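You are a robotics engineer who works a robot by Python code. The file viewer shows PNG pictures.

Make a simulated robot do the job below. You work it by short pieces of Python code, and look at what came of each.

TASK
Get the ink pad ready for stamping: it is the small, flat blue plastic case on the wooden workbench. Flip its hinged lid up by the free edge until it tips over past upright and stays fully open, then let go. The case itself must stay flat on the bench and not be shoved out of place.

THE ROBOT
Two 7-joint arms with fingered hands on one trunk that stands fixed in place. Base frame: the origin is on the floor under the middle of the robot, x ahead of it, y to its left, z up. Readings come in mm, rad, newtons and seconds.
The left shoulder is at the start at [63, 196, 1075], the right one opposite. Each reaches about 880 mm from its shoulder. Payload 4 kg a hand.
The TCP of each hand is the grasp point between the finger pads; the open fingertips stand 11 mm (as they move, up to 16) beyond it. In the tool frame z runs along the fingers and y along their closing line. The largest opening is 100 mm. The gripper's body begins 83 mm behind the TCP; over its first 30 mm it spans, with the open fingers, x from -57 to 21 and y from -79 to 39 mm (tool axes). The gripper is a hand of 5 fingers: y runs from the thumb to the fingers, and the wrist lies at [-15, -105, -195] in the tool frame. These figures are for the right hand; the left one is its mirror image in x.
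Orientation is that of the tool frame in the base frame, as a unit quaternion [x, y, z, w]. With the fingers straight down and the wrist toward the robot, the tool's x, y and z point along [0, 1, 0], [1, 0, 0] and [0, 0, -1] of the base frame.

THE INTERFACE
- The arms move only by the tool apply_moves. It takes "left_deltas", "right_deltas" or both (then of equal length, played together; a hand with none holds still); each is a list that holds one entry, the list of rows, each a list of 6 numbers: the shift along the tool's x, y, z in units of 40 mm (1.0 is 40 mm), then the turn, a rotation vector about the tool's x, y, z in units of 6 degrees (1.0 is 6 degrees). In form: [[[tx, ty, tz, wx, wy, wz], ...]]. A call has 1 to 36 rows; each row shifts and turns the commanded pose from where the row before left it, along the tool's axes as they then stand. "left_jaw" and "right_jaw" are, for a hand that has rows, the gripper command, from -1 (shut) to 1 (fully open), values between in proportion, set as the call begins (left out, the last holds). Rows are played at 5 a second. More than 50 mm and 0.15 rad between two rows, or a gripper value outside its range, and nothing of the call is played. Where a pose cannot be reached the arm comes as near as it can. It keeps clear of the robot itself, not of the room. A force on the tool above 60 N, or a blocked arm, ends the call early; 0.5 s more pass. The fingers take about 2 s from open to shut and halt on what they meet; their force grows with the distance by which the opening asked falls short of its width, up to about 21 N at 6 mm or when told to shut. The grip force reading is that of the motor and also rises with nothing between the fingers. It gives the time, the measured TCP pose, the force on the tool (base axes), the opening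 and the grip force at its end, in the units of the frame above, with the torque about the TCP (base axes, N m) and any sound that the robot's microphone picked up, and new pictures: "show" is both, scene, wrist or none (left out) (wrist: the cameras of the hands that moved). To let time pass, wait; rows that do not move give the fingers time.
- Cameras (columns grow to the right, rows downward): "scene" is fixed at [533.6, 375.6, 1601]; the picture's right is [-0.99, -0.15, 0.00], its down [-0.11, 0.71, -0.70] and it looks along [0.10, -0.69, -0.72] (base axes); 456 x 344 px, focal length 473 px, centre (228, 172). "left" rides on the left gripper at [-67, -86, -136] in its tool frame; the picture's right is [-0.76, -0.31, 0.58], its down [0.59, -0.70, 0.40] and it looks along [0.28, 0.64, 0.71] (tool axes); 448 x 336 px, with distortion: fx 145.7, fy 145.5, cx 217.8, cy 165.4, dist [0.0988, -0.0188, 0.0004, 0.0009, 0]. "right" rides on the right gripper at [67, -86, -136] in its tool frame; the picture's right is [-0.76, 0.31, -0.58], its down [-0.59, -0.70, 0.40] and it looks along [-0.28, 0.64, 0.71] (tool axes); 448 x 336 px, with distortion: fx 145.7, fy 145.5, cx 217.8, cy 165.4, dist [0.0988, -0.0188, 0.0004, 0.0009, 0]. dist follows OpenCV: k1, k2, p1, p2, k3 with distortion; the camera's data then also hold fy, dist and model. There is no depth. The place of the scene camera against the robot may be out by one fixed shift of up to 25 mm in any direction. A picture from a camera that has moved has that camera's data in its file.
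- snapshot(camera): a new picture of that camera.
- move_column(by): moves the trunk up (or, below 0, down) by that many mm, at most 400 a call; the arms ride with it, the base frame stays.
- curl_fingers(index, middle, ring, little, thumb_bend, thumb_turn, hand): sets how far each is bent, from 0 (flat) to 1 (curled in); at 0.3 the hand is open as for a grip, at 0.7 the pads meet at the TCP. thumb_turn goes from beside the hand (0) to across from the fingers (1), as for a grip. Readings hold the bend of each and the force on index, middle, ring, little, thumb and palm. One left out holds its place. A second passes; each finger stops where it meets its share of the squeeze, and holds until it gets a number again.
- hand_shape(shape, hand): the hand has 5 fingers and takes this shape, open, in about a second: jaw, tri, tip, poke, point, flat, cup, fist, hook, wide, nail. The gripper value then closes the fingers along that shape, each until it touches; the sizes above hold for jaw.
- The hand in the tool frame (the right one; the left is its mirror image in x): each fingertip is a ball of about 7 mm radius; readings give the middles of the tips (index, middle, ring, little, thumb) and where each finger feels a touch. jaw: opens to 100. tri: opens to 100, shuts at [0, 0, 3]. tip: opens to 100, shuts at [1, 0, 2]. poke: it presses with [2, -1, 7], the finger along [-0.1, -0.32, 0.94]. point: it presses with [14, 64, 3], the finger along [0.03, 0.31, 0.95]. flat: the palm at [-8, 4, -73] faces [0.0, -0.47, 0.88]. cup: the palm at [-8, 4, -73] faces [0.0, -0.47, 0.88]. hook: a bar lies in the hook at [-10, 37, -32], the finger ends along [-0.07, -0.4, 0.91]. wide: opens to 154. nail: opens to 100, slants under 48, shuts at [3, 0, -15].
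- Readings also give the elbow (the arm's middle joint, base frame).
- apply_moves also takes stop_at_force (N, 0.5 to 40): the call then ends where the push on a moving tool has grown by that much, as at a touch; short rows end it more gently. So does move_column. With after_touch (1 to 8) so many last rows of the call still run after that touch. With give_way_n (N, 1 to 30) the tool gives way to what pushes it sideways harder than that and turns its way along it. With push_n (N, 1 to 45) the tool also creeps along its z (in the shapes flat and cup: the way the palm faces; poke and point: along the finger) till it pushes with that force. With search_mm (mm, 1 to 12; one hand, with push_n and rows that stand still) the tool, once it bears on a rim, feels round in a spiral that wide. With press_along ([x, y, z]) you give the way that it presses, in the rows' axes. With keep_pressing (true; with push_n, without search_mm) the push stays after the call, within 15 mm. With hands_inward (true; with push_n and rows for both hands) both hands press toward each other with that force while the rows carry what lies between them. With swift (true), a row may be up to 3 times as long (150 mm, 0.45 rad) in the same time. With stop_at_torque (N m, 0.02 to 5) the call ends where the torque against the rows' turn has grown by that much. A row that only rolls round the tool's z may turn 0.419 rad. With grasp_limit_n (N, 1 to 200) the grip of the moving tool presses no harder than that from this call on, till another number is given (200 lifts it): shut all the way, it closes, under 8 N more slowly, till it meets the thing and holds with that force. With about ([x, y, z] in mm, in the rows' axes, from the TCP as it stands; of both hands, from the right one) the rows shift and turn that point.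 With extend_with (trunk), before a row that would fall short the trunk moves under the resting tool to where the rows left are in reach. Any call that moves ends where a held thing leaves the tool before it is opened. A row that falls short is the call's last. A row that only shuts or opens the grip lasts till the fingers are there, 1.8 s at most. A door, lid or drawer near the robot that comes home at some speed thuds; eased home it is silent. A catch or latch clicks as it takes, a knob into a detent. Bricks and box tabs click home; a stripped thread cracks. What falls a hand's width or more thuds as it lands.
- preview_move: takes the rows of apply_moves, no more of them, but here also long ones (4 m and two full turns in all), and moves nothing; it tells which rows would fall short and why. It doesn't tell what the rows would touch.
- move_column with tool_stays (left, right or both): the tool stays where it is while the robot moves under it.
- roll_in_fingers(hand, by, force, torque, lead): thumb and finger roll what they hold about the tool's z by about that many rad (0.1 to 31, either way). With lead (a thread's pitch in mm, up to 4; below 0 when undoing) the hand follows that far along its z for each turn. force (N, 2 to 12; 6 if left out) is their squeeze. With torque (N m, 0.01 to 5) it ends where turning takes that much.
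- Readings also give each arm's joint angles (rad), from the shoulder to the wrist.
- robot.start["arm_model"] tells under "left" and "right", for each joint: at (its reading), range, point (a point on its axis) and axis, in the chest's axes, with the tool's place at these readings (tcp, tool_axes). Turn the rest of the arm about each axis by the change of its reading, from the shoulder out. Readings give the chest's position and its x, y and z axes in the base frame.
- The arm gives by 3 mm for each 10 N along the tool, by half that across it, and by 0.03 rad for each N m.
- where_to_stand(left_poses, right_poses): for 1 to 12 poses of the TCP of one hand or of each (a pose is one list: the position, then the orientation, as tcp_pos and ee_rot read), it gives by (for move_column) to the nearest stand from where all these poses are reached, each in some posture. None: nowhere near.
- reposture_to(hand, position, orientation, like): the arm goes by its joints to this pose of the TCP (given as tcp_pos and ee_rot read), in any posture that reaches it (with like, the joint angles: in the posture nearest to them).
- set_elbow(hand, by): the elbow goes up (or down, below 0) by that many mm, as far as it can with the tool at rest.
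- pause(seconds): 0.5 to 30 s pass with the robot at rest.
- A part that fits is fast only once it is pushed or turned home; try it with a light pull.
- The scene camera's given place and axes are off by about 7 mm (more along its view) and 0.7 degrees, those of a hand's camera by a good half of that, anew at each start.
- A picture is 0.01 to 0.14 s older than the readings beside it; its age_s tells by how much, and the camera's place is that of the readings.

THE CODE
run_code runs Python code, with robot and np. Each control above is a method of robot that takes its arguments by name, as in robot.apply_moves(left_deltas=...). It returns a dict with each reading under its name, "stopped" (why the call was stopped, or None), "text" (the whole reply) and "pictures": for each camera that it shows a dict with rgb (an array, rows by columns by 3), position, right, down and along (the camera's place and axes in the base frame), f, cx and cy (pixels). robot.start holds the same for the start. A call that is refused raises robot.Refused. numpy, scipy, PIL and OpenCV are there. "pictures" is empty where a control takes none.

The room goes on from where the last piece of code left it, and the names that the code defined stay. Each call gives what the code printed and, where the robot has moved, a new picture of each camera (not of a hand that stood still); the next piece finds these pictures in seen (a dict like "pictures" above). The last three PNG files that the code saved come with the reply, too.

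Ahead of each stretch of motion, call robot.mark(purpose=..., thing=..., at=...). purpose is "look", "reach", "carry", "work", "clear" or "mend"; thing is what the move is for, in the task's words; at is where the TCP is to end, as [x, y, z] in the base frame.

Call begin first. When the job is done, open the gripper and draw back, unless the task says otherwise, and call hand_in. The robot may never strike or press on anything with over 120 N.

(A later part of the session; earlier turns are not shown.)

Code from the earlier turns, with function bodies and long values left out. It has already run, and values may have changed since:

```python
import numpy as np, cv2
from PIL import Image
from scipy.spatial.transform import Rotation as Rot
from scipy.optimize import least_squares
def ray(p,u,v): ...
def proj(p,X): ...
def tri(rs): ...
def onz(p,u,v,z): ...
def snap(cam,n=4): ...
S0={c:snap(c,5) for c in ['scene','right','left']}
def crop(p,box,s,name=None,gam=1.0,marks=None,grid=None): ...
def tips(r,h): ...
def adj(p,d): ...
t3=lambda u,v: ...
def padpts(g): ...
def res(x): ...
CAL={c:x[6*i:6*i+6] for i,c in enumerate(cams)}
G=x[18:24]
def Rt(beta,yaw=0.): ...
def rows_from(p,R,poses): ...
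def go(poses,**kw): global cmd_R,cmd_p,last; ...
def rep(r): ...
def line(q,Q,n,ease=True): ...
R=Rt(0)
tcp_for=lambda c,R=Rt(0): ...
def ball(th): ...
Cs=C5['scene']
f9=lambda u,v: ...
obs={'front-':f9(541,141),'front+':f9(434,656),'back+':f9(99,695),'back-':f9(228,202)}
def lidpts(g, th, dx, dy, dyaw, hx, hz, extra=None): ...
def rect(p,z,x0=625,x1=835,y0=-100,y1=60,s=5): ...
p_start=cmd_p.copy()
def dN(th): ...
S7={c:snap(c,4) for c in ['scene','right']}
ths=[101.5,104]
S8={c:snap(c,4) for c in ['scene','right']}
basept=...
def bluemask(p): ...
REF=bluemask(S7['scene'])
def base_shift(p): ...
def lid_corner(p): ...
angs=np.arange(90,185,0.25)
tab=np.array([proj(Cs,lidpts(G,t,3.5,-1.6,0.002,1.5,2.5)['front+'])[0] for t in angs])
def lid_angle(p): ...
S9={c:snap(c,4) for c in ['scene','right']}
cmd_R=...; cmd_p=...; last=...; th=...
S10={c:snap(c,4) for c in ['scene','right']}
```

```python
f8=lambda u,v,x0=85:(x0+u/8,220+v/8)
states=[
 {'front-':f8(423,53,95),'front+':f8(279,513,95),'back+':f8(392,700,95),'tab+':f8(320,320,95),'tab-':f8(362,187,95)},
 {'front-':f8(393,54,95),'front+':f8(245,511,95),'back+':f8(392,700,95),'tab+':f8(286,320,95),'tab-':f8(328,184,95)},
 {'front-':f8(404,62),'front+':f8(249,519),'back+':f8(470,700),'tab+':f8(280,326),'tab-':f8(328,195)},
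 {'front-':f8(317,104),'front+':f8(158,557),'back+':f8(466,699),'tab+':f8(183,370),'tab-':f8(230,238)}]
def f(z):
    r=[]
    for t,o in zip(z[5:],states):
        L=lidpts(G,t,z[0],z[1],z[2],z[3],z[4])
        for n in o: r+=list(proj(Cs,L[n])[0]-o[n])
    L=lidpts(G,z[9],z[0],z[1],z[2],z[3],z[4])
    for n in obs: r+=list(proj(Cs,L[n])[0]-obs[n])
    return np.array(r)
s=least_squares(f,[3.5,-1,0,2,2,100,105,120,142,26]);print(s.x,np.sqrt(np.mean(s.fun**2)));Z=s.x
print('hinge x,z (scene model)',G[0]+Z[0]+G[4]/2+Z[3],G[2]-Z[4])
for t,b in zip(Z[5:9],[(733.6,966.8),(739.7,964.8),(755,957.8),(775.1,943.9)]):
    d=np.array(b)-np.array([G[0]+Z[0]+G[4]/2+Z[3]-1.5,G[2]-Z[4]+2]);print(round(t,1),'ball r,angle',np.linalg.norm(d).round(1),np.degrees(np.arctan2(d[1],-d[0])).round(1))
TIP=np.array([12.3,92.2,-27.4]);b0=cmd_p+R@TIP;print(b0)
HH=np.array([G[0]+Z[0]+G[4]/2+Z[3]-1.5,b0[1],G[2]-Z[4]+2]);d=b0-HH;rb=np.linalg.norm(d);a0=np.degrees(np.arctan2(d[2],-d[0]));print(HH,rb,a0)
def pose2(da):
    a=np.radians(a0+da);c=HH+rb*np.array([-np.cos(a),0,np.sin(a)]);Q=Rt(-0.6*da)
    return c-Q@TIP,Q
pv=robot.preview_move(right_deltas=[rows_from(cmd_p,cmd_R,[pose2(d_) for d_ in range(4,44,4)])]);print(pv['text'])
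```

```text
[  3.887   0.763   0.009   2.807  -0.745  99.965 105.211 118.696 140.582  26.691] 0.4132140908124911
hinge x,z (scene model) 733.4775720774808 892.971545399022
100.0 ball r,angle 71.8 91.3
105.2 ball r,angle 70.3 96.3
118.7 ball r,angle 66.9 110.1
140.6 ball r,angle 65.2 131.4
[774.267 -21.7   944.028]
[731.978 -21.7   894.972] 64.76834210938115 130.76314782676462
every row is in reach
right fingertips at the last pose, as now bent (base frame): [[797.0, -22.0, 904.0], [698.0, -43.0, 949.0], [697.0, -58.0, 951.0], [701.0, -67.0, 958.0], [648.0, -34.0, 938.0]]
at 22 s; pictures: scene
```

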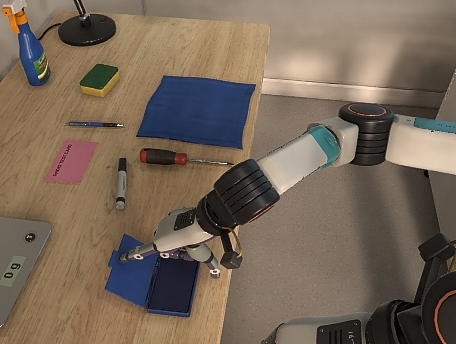

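```python
def lid_angle2(p):
    m=bluemask(p);us=np.arange(112,132);vs=[]
    for u in us: vs.append(280+m[280:320,u].sum()-0) 
    col=np.array(vs);best=None
    for t in np.arange(130,192,0.25):
        L=lidpts(G,t,*Z[:5]);a,b=proj(Cs,[L['front+'],L['back+']]);v=a[1]+(us+0.5-a[0])*(b[1]-a[1])/(b[0]-a[0])
        e=np.mean((col-LOFF-v)**2)
        if best is None or e<best[0]: best=(e,t)
    return float(best[1])
m=bluemask(S10['scene']);us=np.arange(112,132);L=lidpts(G,Z[8],*Z[:5]);a_,b_=proj(Cs,[L['front+'],L['back+']])
LOFF=np.mean([280+m[280:320,u].sum() for u in us]-(a_[1]+(us+0.5-a_[0])*(b_[1]-a_[1])/(b_[0]-a_[0])))
print(LOFF,lid_angle2(S10['scene']))
da=0
while da<35:
    robot.mark(purpose="work",thing="ink pad's lid",at=[float(v) for v in pose2(da+6)[0]])
    rows=[pose2(da+3),pose2(da+6)]
    last=robot.apply_moves(right_deltas=[rows_from(cmd_p,cmd_R,rows)]);cmd_p,cmd_R=rows[-1];da+=6
    s_=snap('scene',2);bs=base_shift(s_);la=lid_angle2(s_)
    print(da,'base',np.round(bs,2),'lid',la,last['right_finger forces'],last['right_wrist_force'],tips(last,'right')[0].round(1),[l for l in last['text'].split('\n') if 'sound' in l or 'touch' in l])
    if max(abs(bs[0]),abs(bs[1]))>0.25 or la-(140.6+da)>7 or last['right_finger forces'][0]>0.35: break
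rep(last)
S11={c:snap(c,4) for c in ['scene','right']}
crop(S11['scene'],(85,220,225,330),8,'a.png',0.65,basept)
crop(S11['right'],(130,80,290,220),7,'b.png',0.65)
```

```text
1.399805620787032 140.5
6 base [-0.03 -0.02] lid 146.25 [0.0, 0.0, 0.0, 0.0, 0.1, 0.0] [-0.5, -0.8, 0.5] [781.2 -22.3 939.2] []
12 base [-0.25 -0.34] lid 151.75 [0.1, 0.1, 0.0, 0.1, 0.1, 0.0] [-0.3, 0.3, 0.4] [785.7 -22.6 933.9] []
t 23.4 stopped None
right_tcp_pos: [690.7, -34.6, 918.6]
right_ee_rot: [0.706, 0.705, -0.044, -0.045]
right_wrist_force: [-0.3, 0.3, 0.4]
right_ft_torque: [0.06, 0.01, -0.01]
right_opening: 138.8
right_finger_force: 0.0
right_shape: fingers
right_bend: [0.0, 0.9, 0.89, 0.91, 0.3, 0.98]
right_finger forces: [0.1, 0.1, 0.0, 0.1, 0.1, 0.0]
right_fingertips: [[12.2, 92.3, -27.1], [-8.9, -17.7, -27.2], [-24.4, -19.1, -29.2], [-32.0, -18.1, -37.1], [-0.7, -58.0, 3.5]]
right_joint angles: [1.581, 0.302, -1.182, 1.265, 0.934, -1.525, 0.855]
right_elbow: [398.2, -268.7, 1042.6]
right joints allow a turn about the tool's z of: [1.222, -1.396]
trunk travel left (down, up): [-276.0, 471.0]
chest position: [42.8, 0.9, 1078.2]
chest axes: [[0.9897, 0.0, -0.1434], [0.0, 1.0, -0.0001], [0.1434, 0.0001, 0.9897]]
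tips base [[785.7 -22.6 933.9]
 [676.5 -43.5 947.8]
 [675.4 -59.  949.9]
 [677.4 -66.6 957.6]
 [632.7 -35.2 922.4]]
at 23 s; pictures: scene, right, a.png, b.png
```

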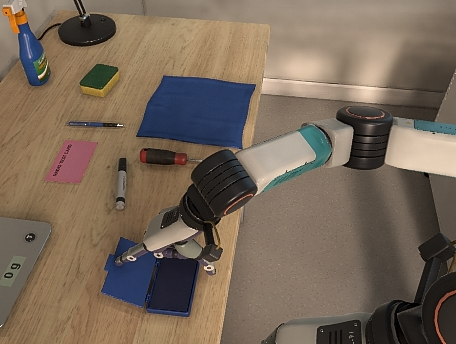

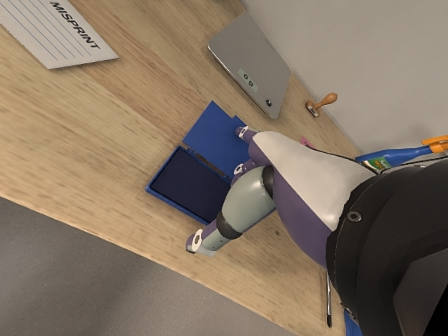

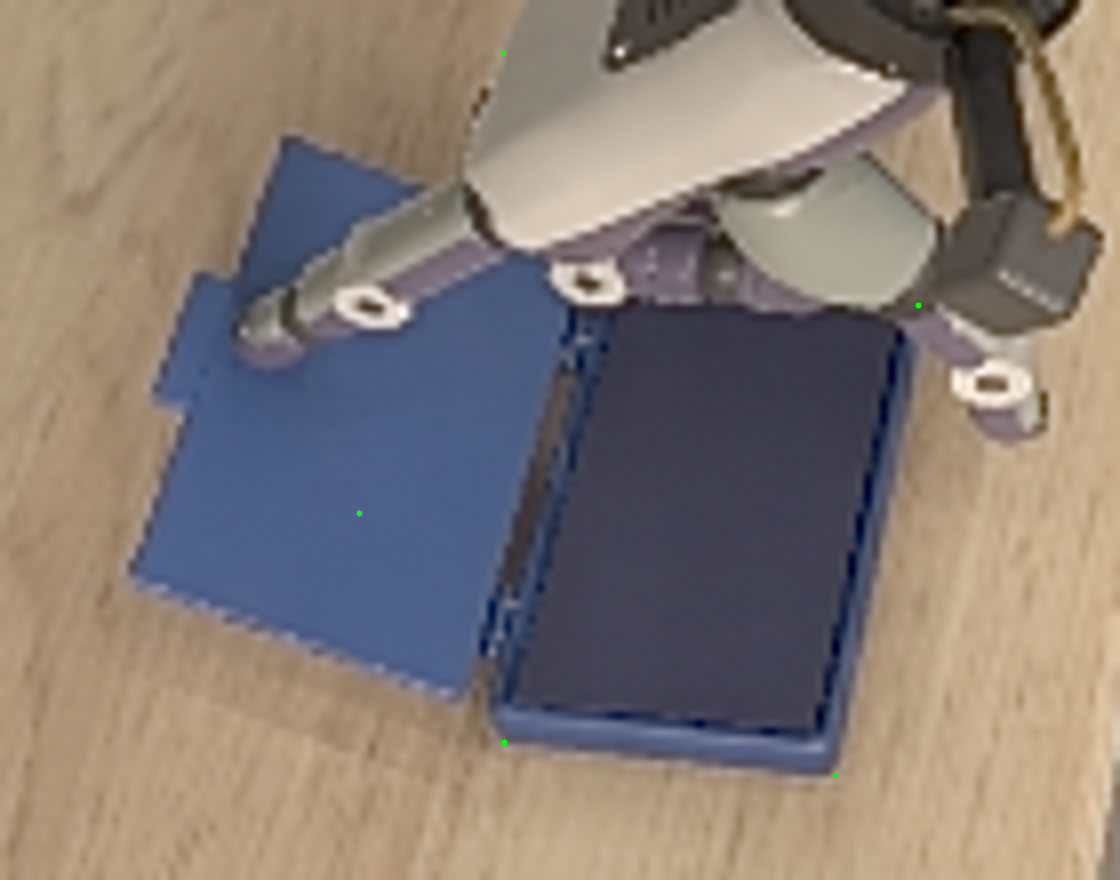

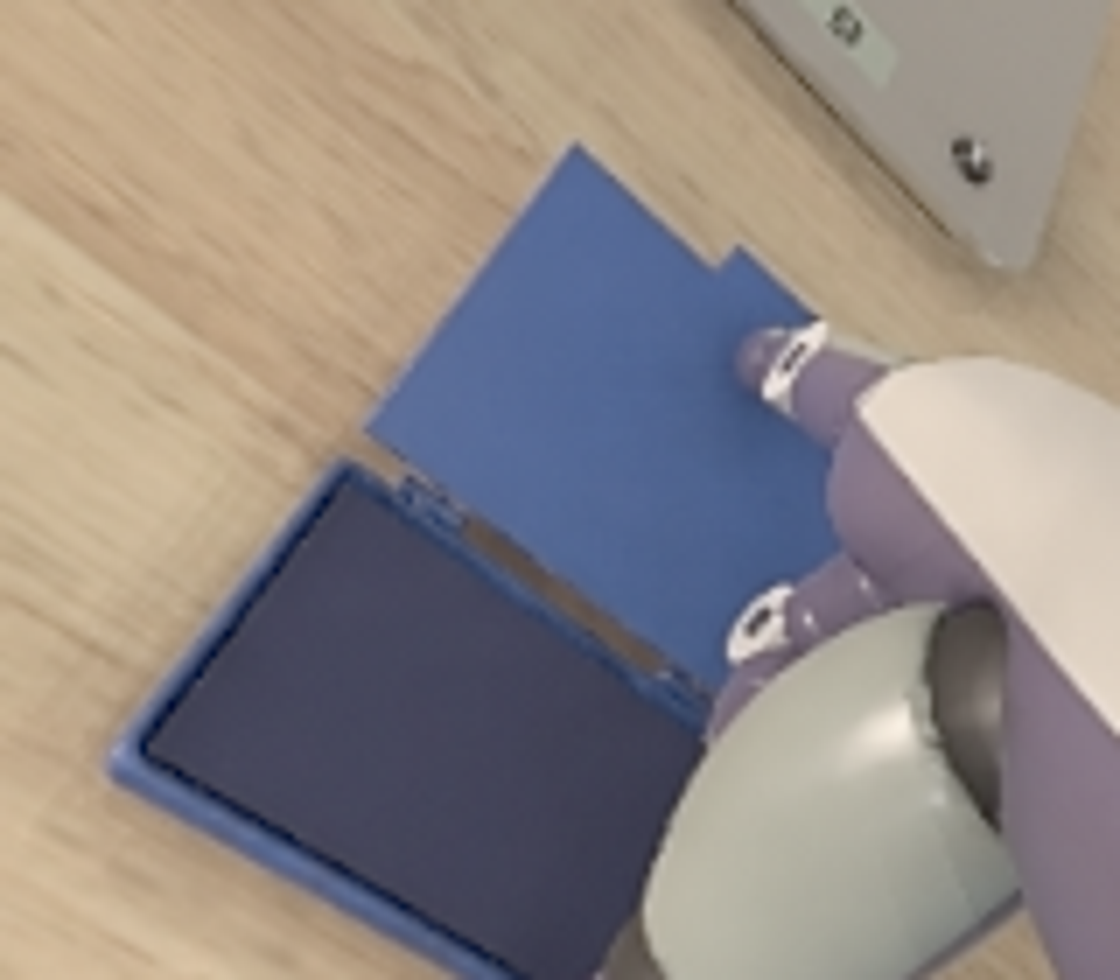

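```python
def prof(p):
    m=bluemask(p)
    return [round(float((m[306:324,u:u+6].sum(0)-REF[306:324,u:u+6].sum(0)).mean()),2) for u in range(150,186,6)],[round(float((m[v:v+6,186:204].sum(1)-REF[v:v+6,186:204].sum(1)).mean()),2) for v in range(280,312,6)]
for n,S in (('141',S10),('151',S11)): print(n,prof(S['scene']))
A=crop(S10['scene'],(140,285,205,325),9,None,0.6);B=crop(S11['scene'],(140,285,205,325),9,None,0.6)
D=np.clip(128+3*(B.astype(float)-A),0,255).astype(np.uint8)
Image.fromarray(np.vstack([A,B,D])).save('a.png')
```

```text
141 ([0.07, 0.0, -0.03, -0.05, -0.05, -0.06], [-0.13, -0.03, -0.05, -0.12, -0.02, 0.02])
151 ([0.06, -0.1, -0.23, -0.34, -0.36, -0.34], [-0.5, -0.46, -0.35, -0.27, -0.26, -0.1])
at 23 s; pictures: a.png
```

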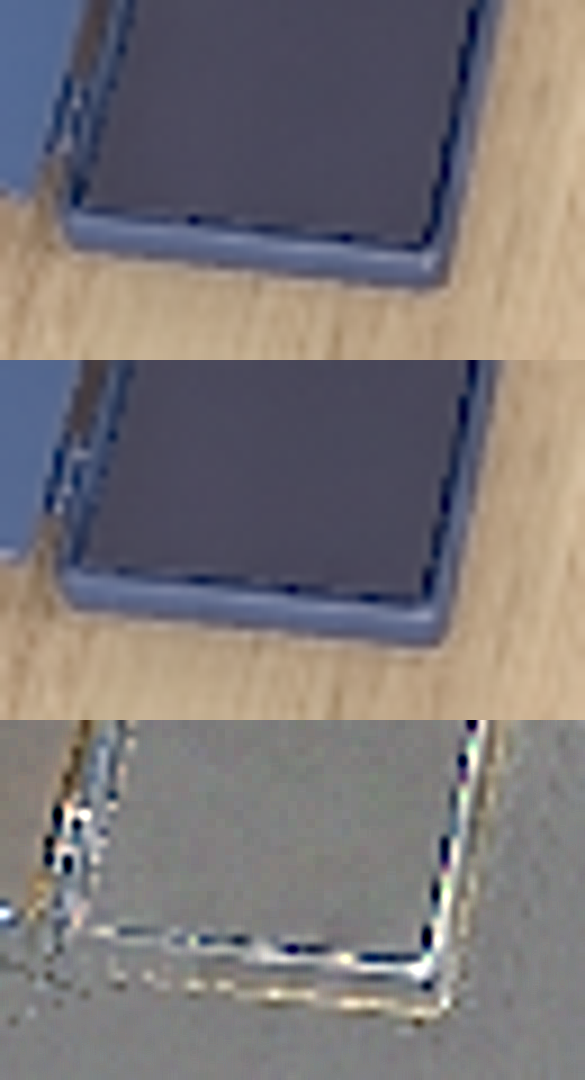

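```python
from scipy.ndimage import gaussian_filter,map_coordinates
def prep(p,sg=0.8):
    a=np.asarray(p['rgb'],float);return np.stack([gaussian_filter(a[...,i],sg) for i in range(3)],-1)
def samp(a,q): return np.stack([map_coordinates(a[...,i],[q[:,1]-0.5,q[:,0]-0.5],order=3,mode='nearest') for i in range(3)],1)
def move(X,z):
    piv=np.array([729,-22,878.]);Q=Rot.from_euler('z',z[2],degrees=True).as_matrix()@Rot.from_euler('y',z[3],degrees=True).as_matrix()
    return piv+(X-piv)@Q.T+np.array([z[0],z[1],0])
gx,gy=np.meshgrid(np.arange(654,728.5,1.),np.arange(-34,44,1.));X=np.stack([gx.ravel(),gy.ravel(),np.full(gx.size,889.)],1)
Ia=prep(S10['scene']);Ib=prep(S11['scene']);va=samp(Ia,proj(Cs,X))
B_=np.stack([np.ones(len(X)),(X[:,0]-690)/40,X[:,1]/40],1)
def fr(z):
    vb=samp(Ib,proj(Cs,move(X,z)));out=[]
    for i in range(3):
        A_=B_*va[:,i:i+1];out.append(vb[:,i]-A_@np.linalg.lstsq(A_,vb[:,i],rcond=None)[0])
    return np.concatenate(out)
for name,idx in (('slide+turn',[0,1,2]),('slide+tilt',[0,1,3]),('all',[0,1,2,3])):
    def g(w):
        z=np.zeros(4);z[idx]=w;return fr(z)
    s_=least_squares(g,np.zeros(len(idx))+0.1,diff_step=None,method='lm');print(name,s_.x,np.sqrt(np.mean(s_.fun**2)))
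print('none',np.sqrt(np.mean(fr(np.zeros(4))**2)))
# the same in the hand camera, in planes through the case's rim and the bench
Ra=adj(S10['right'],CAL['right']);Rb=adj(S11['right'],CAL['right'])
A=rect(Ra,892,640,760,-70,70,4);B=rect(Rb,892,640,760,-70,70,4);A2=rect(Ra,880,640,760,-70,70,4);B2=rect(Rb,880,640,760,-70,70,4)
Image.fromarray(np.vstack([np.hstack([A,B]),np.hstack([A2,B2])])).save('a.png')
```

```text
slide+turn [ 0.561 -0.216  0.343] 2.047012598180908
slide+tilt [-0.081 -0.032  1.251] 1.9879051306030455
all [-0.006 -0.025  0.063  1.14 ] 1.9865750211006041
none 2.7790438199290297
at 23 s; pictures: a.png
```

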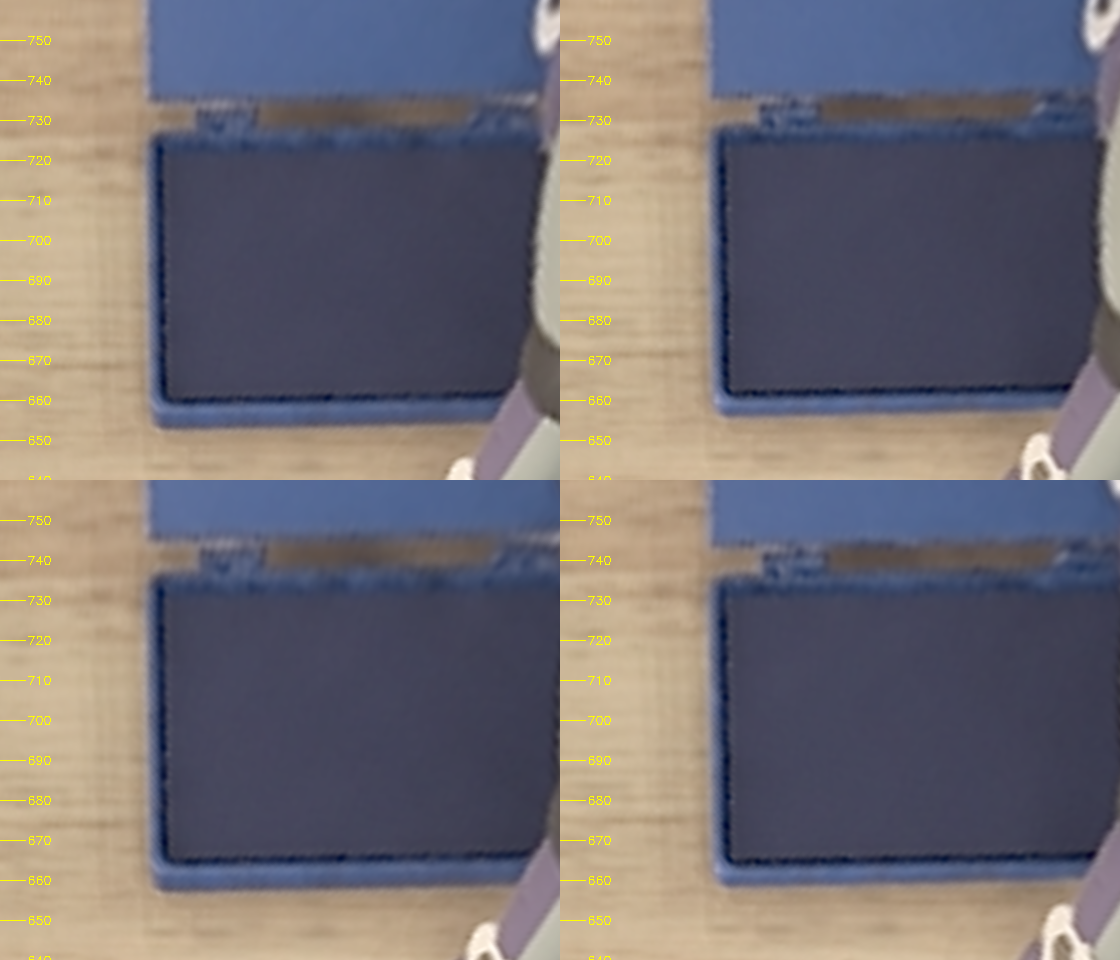

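```python
nrm=np.array([-0.5,0,0.866]);q0=cmd_p.copy();Q0=cmd_R.copy()
robot.mark(purpose="clear",thing="ink pad's lid",at=[float(v) for v in q0+nrm*50])
r12=go([(q0+nrm*d_,Q0) for d_ in (2,6,15,30,50)])
S12={c:snap(c,4) for c in ['scene','right']}
print('base',base_shift(S12['scene']),'lid',lid_angle2(S12['scene']))
crop(S12['scene'],(85,220,225,330),8,'a.png',0.65,basept)
```

```text
t 24.9 stopped None
right_tcp_pos: [664.4, -34.5, 961.7]
right_ee_rot: [0.706, 0.706, -0.043, -0.043]
right_wrist_force: [-0.7, 0.0, 0.2]
right_ft_torque: [-0.01, 0.0, -0.03]
right_opening: 138.8
right_finger_force: 0.1
right_shape: fingers
right_bend: [0.0, 0.9, 0.89, 0.91, 0.3, 0.98]
right_finger forces: [0.1, 0.0, 0.1, 0.0, 0.1, 0.0]
right_fingertips: [[12.2, 92.3, -27.1], [-8.9, -17.7, -27.2], [-24.4, -19.1, -29.2], [-32.0, -18.1, -37.1], [-0.7, -58.0, 3.5]]
right_joint angles: [1.639, 0.335, -1.164, 1.37, 0.984, -1.618, 0.902]
right_elbow: [395.6, -285.7, 1062.6]
right joints allow a turn about the tool's z of: [1.396, -1.571]
trunk travel left (down, up): [-276.0, 471.0]
chest position: [42.8, 1.0, 1078.5]
chest axes: [[0.9897, 0.0, -0.1432], [0.0, 1.0, -0.0002], [0.1432, 0.0002, 0.9897]]
tips base [[ 759.3  -22.3  977.4]
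 [ 650.1  -43.4  990.8]
 [ 649.   -58.9  993. ]
 [ 650.9  -66.5 1000.7]
 [ 606.4  -35.2  965.3]]
base (-0.08431364595890045, -0.007985989563167095) lid 150.25
at 25 s; pictures: scene, right, a.png
```

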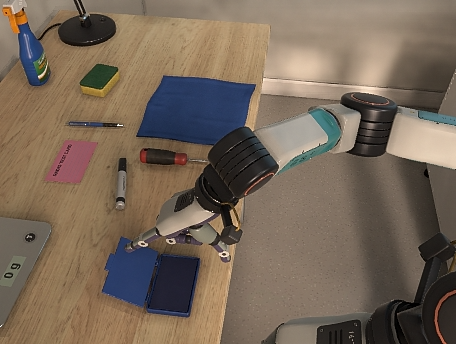

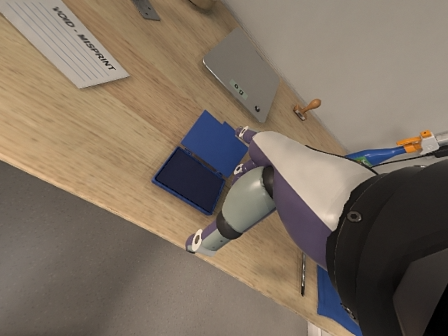

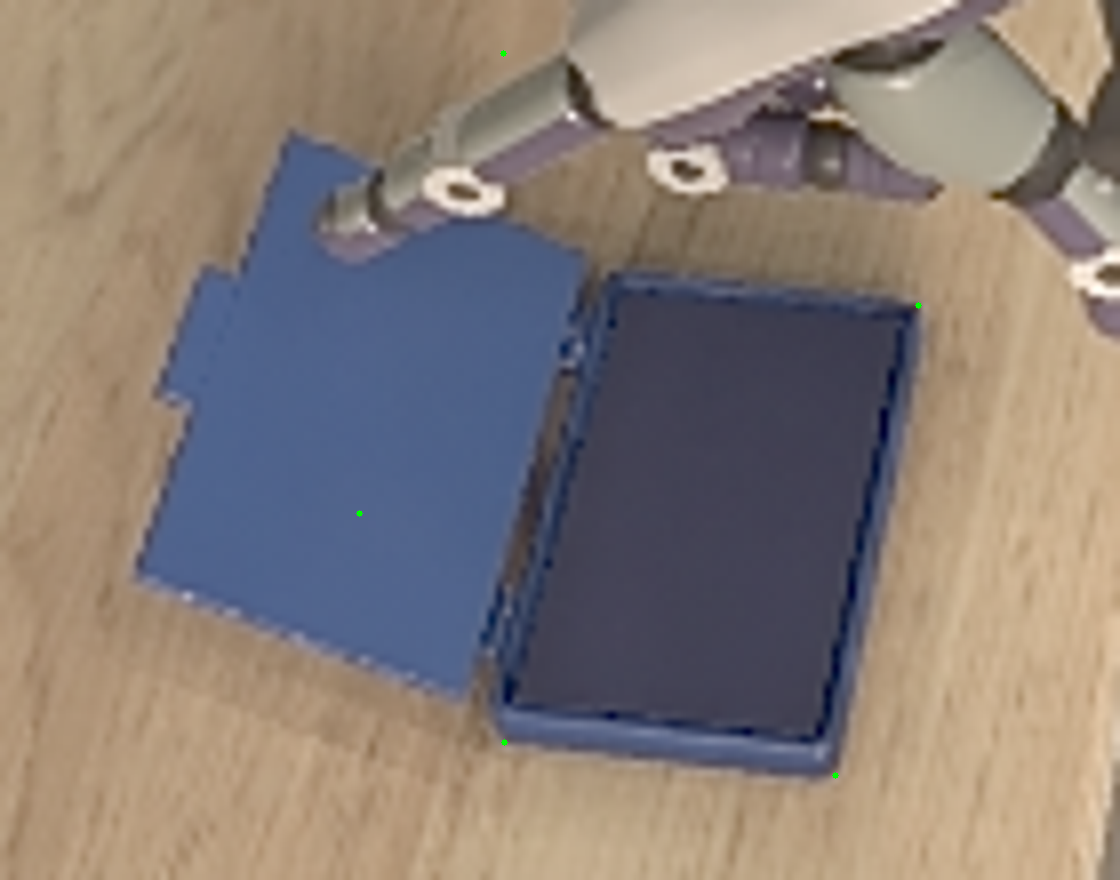

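```python
robot.mark(purpose="clear",thing="ink pad",at=[545,-150,1050])
r13=go(line([545,-150,1050],Rt(0),8),right_jaw=1.0)
S13={c:snap(c,4) for c in ['scene','left']}
print('base',base_shift(S13['scene']),'lid',lid_angle2(S13['scene']))
A=rect(adj(S0['scene'],CAL['scene']),882,x1=830,s=3);B=rect(adj(S13['scene'],CAL['scene']),882,x1=830,s=3)
Image.fromarray(np.hstack([A,B])).save('a.png')
Image.fromarray(np.hstack([crop(S0['scene'],(0,0,280,344),2),crop(S13['scene'],(0,0,280,344),2)])).save('b.png')
crop(S13['left'],(240,50,370,150),8,'c.png',0.7)
```

```text
t 26.9 stopped None
right_tcp_pos: [547.5, -149.9, 1049.8]
right_ee_rot: [0.708, 0.706, 0.0, -0.002]
right_wrist_force: [-0.1, -0.1, -0.1]
right_ft_torque: [0.04, 0.01, -0.02]
right_opening: 99.7
right_finger_force: 0.1
right_shape: jaw
right_bend: [0.3, 0.3, 0.29, 0.31, 0.27, 0.98]
right_finger forces: [0.0, 0.0, 0.0, 0.1, 0.0, 0.0]
right_fingertips: [[6.8, 55.5, 0.2], [-11.1, 56.8, 4.0], [-26.6, 57.5, 0.5], [-43.0, 53.2, -19.6], [-0.7, -58.0, 3.5]]
right_joint angles: [1.672, 0.759, -0.981, 1.969, 1.148, -1.815, 1.016]
right_elbow: [328.3, -416.6, 1086.0]
right joints allow a turn about the tool's z of: [2.443, -2.967]
trunk travel left (down, up): [-276.0, 471.0]
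chest position: [43.8, -0.4, 1078.0]
chest axes: [[0.9898, 0.0, -0.1428], [0.0, 1.0, 0.0], [0.1428, 0.0, 0.9898]]
tips base [[ 603.  -143.3 1049.5]
 [ 604.3 -161.1 1045.6]
 [ 604.9 -176.7 1049.1]
 [ 600.6 -193.1 1069.1]
 [ 489.5 -150.4 1046.5]]
base (-0.06323525309562683, 0.009028037078678608) lid 150.25
at 27 s; pictures: scene, right, a.png, b.png, c.png
```

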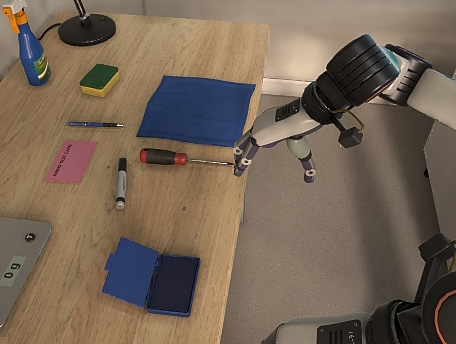

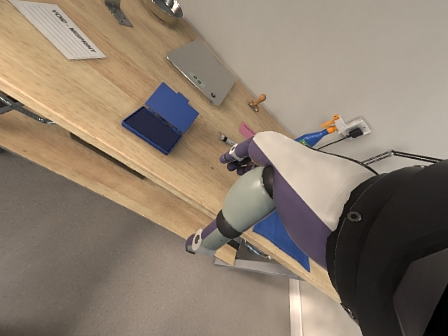

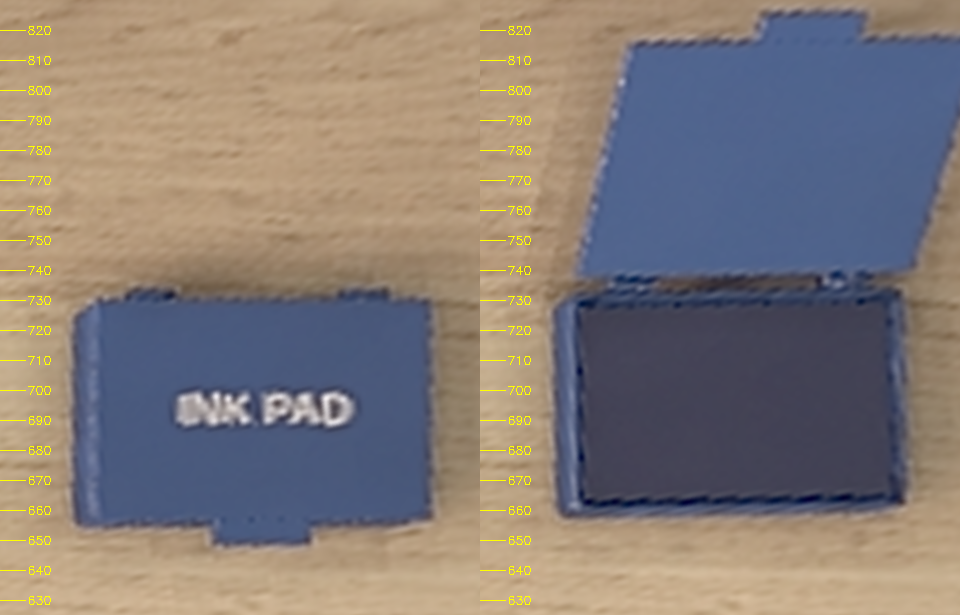

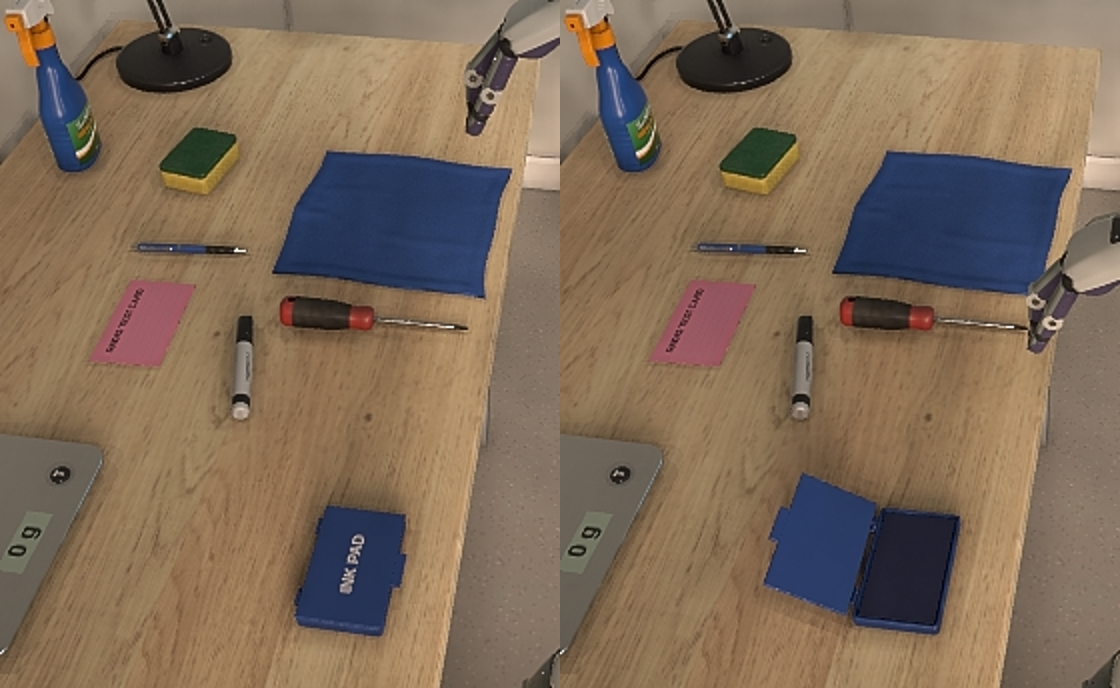

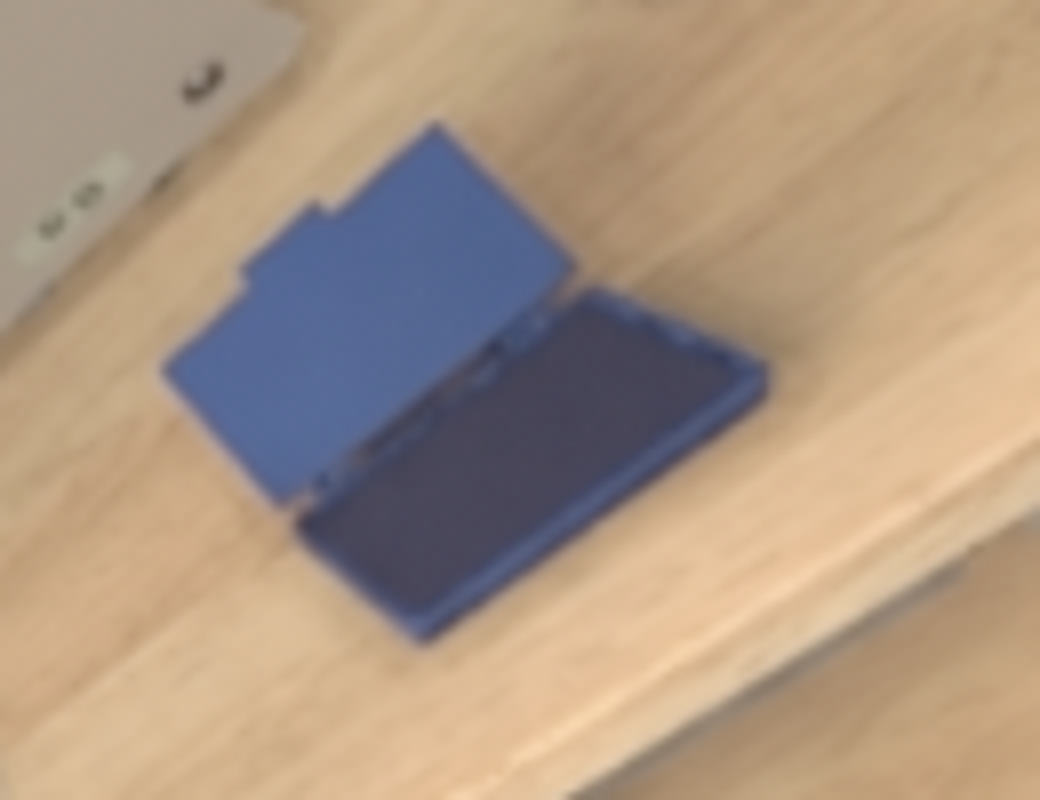

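Request:
hand_in()

```text
Handed in.
```

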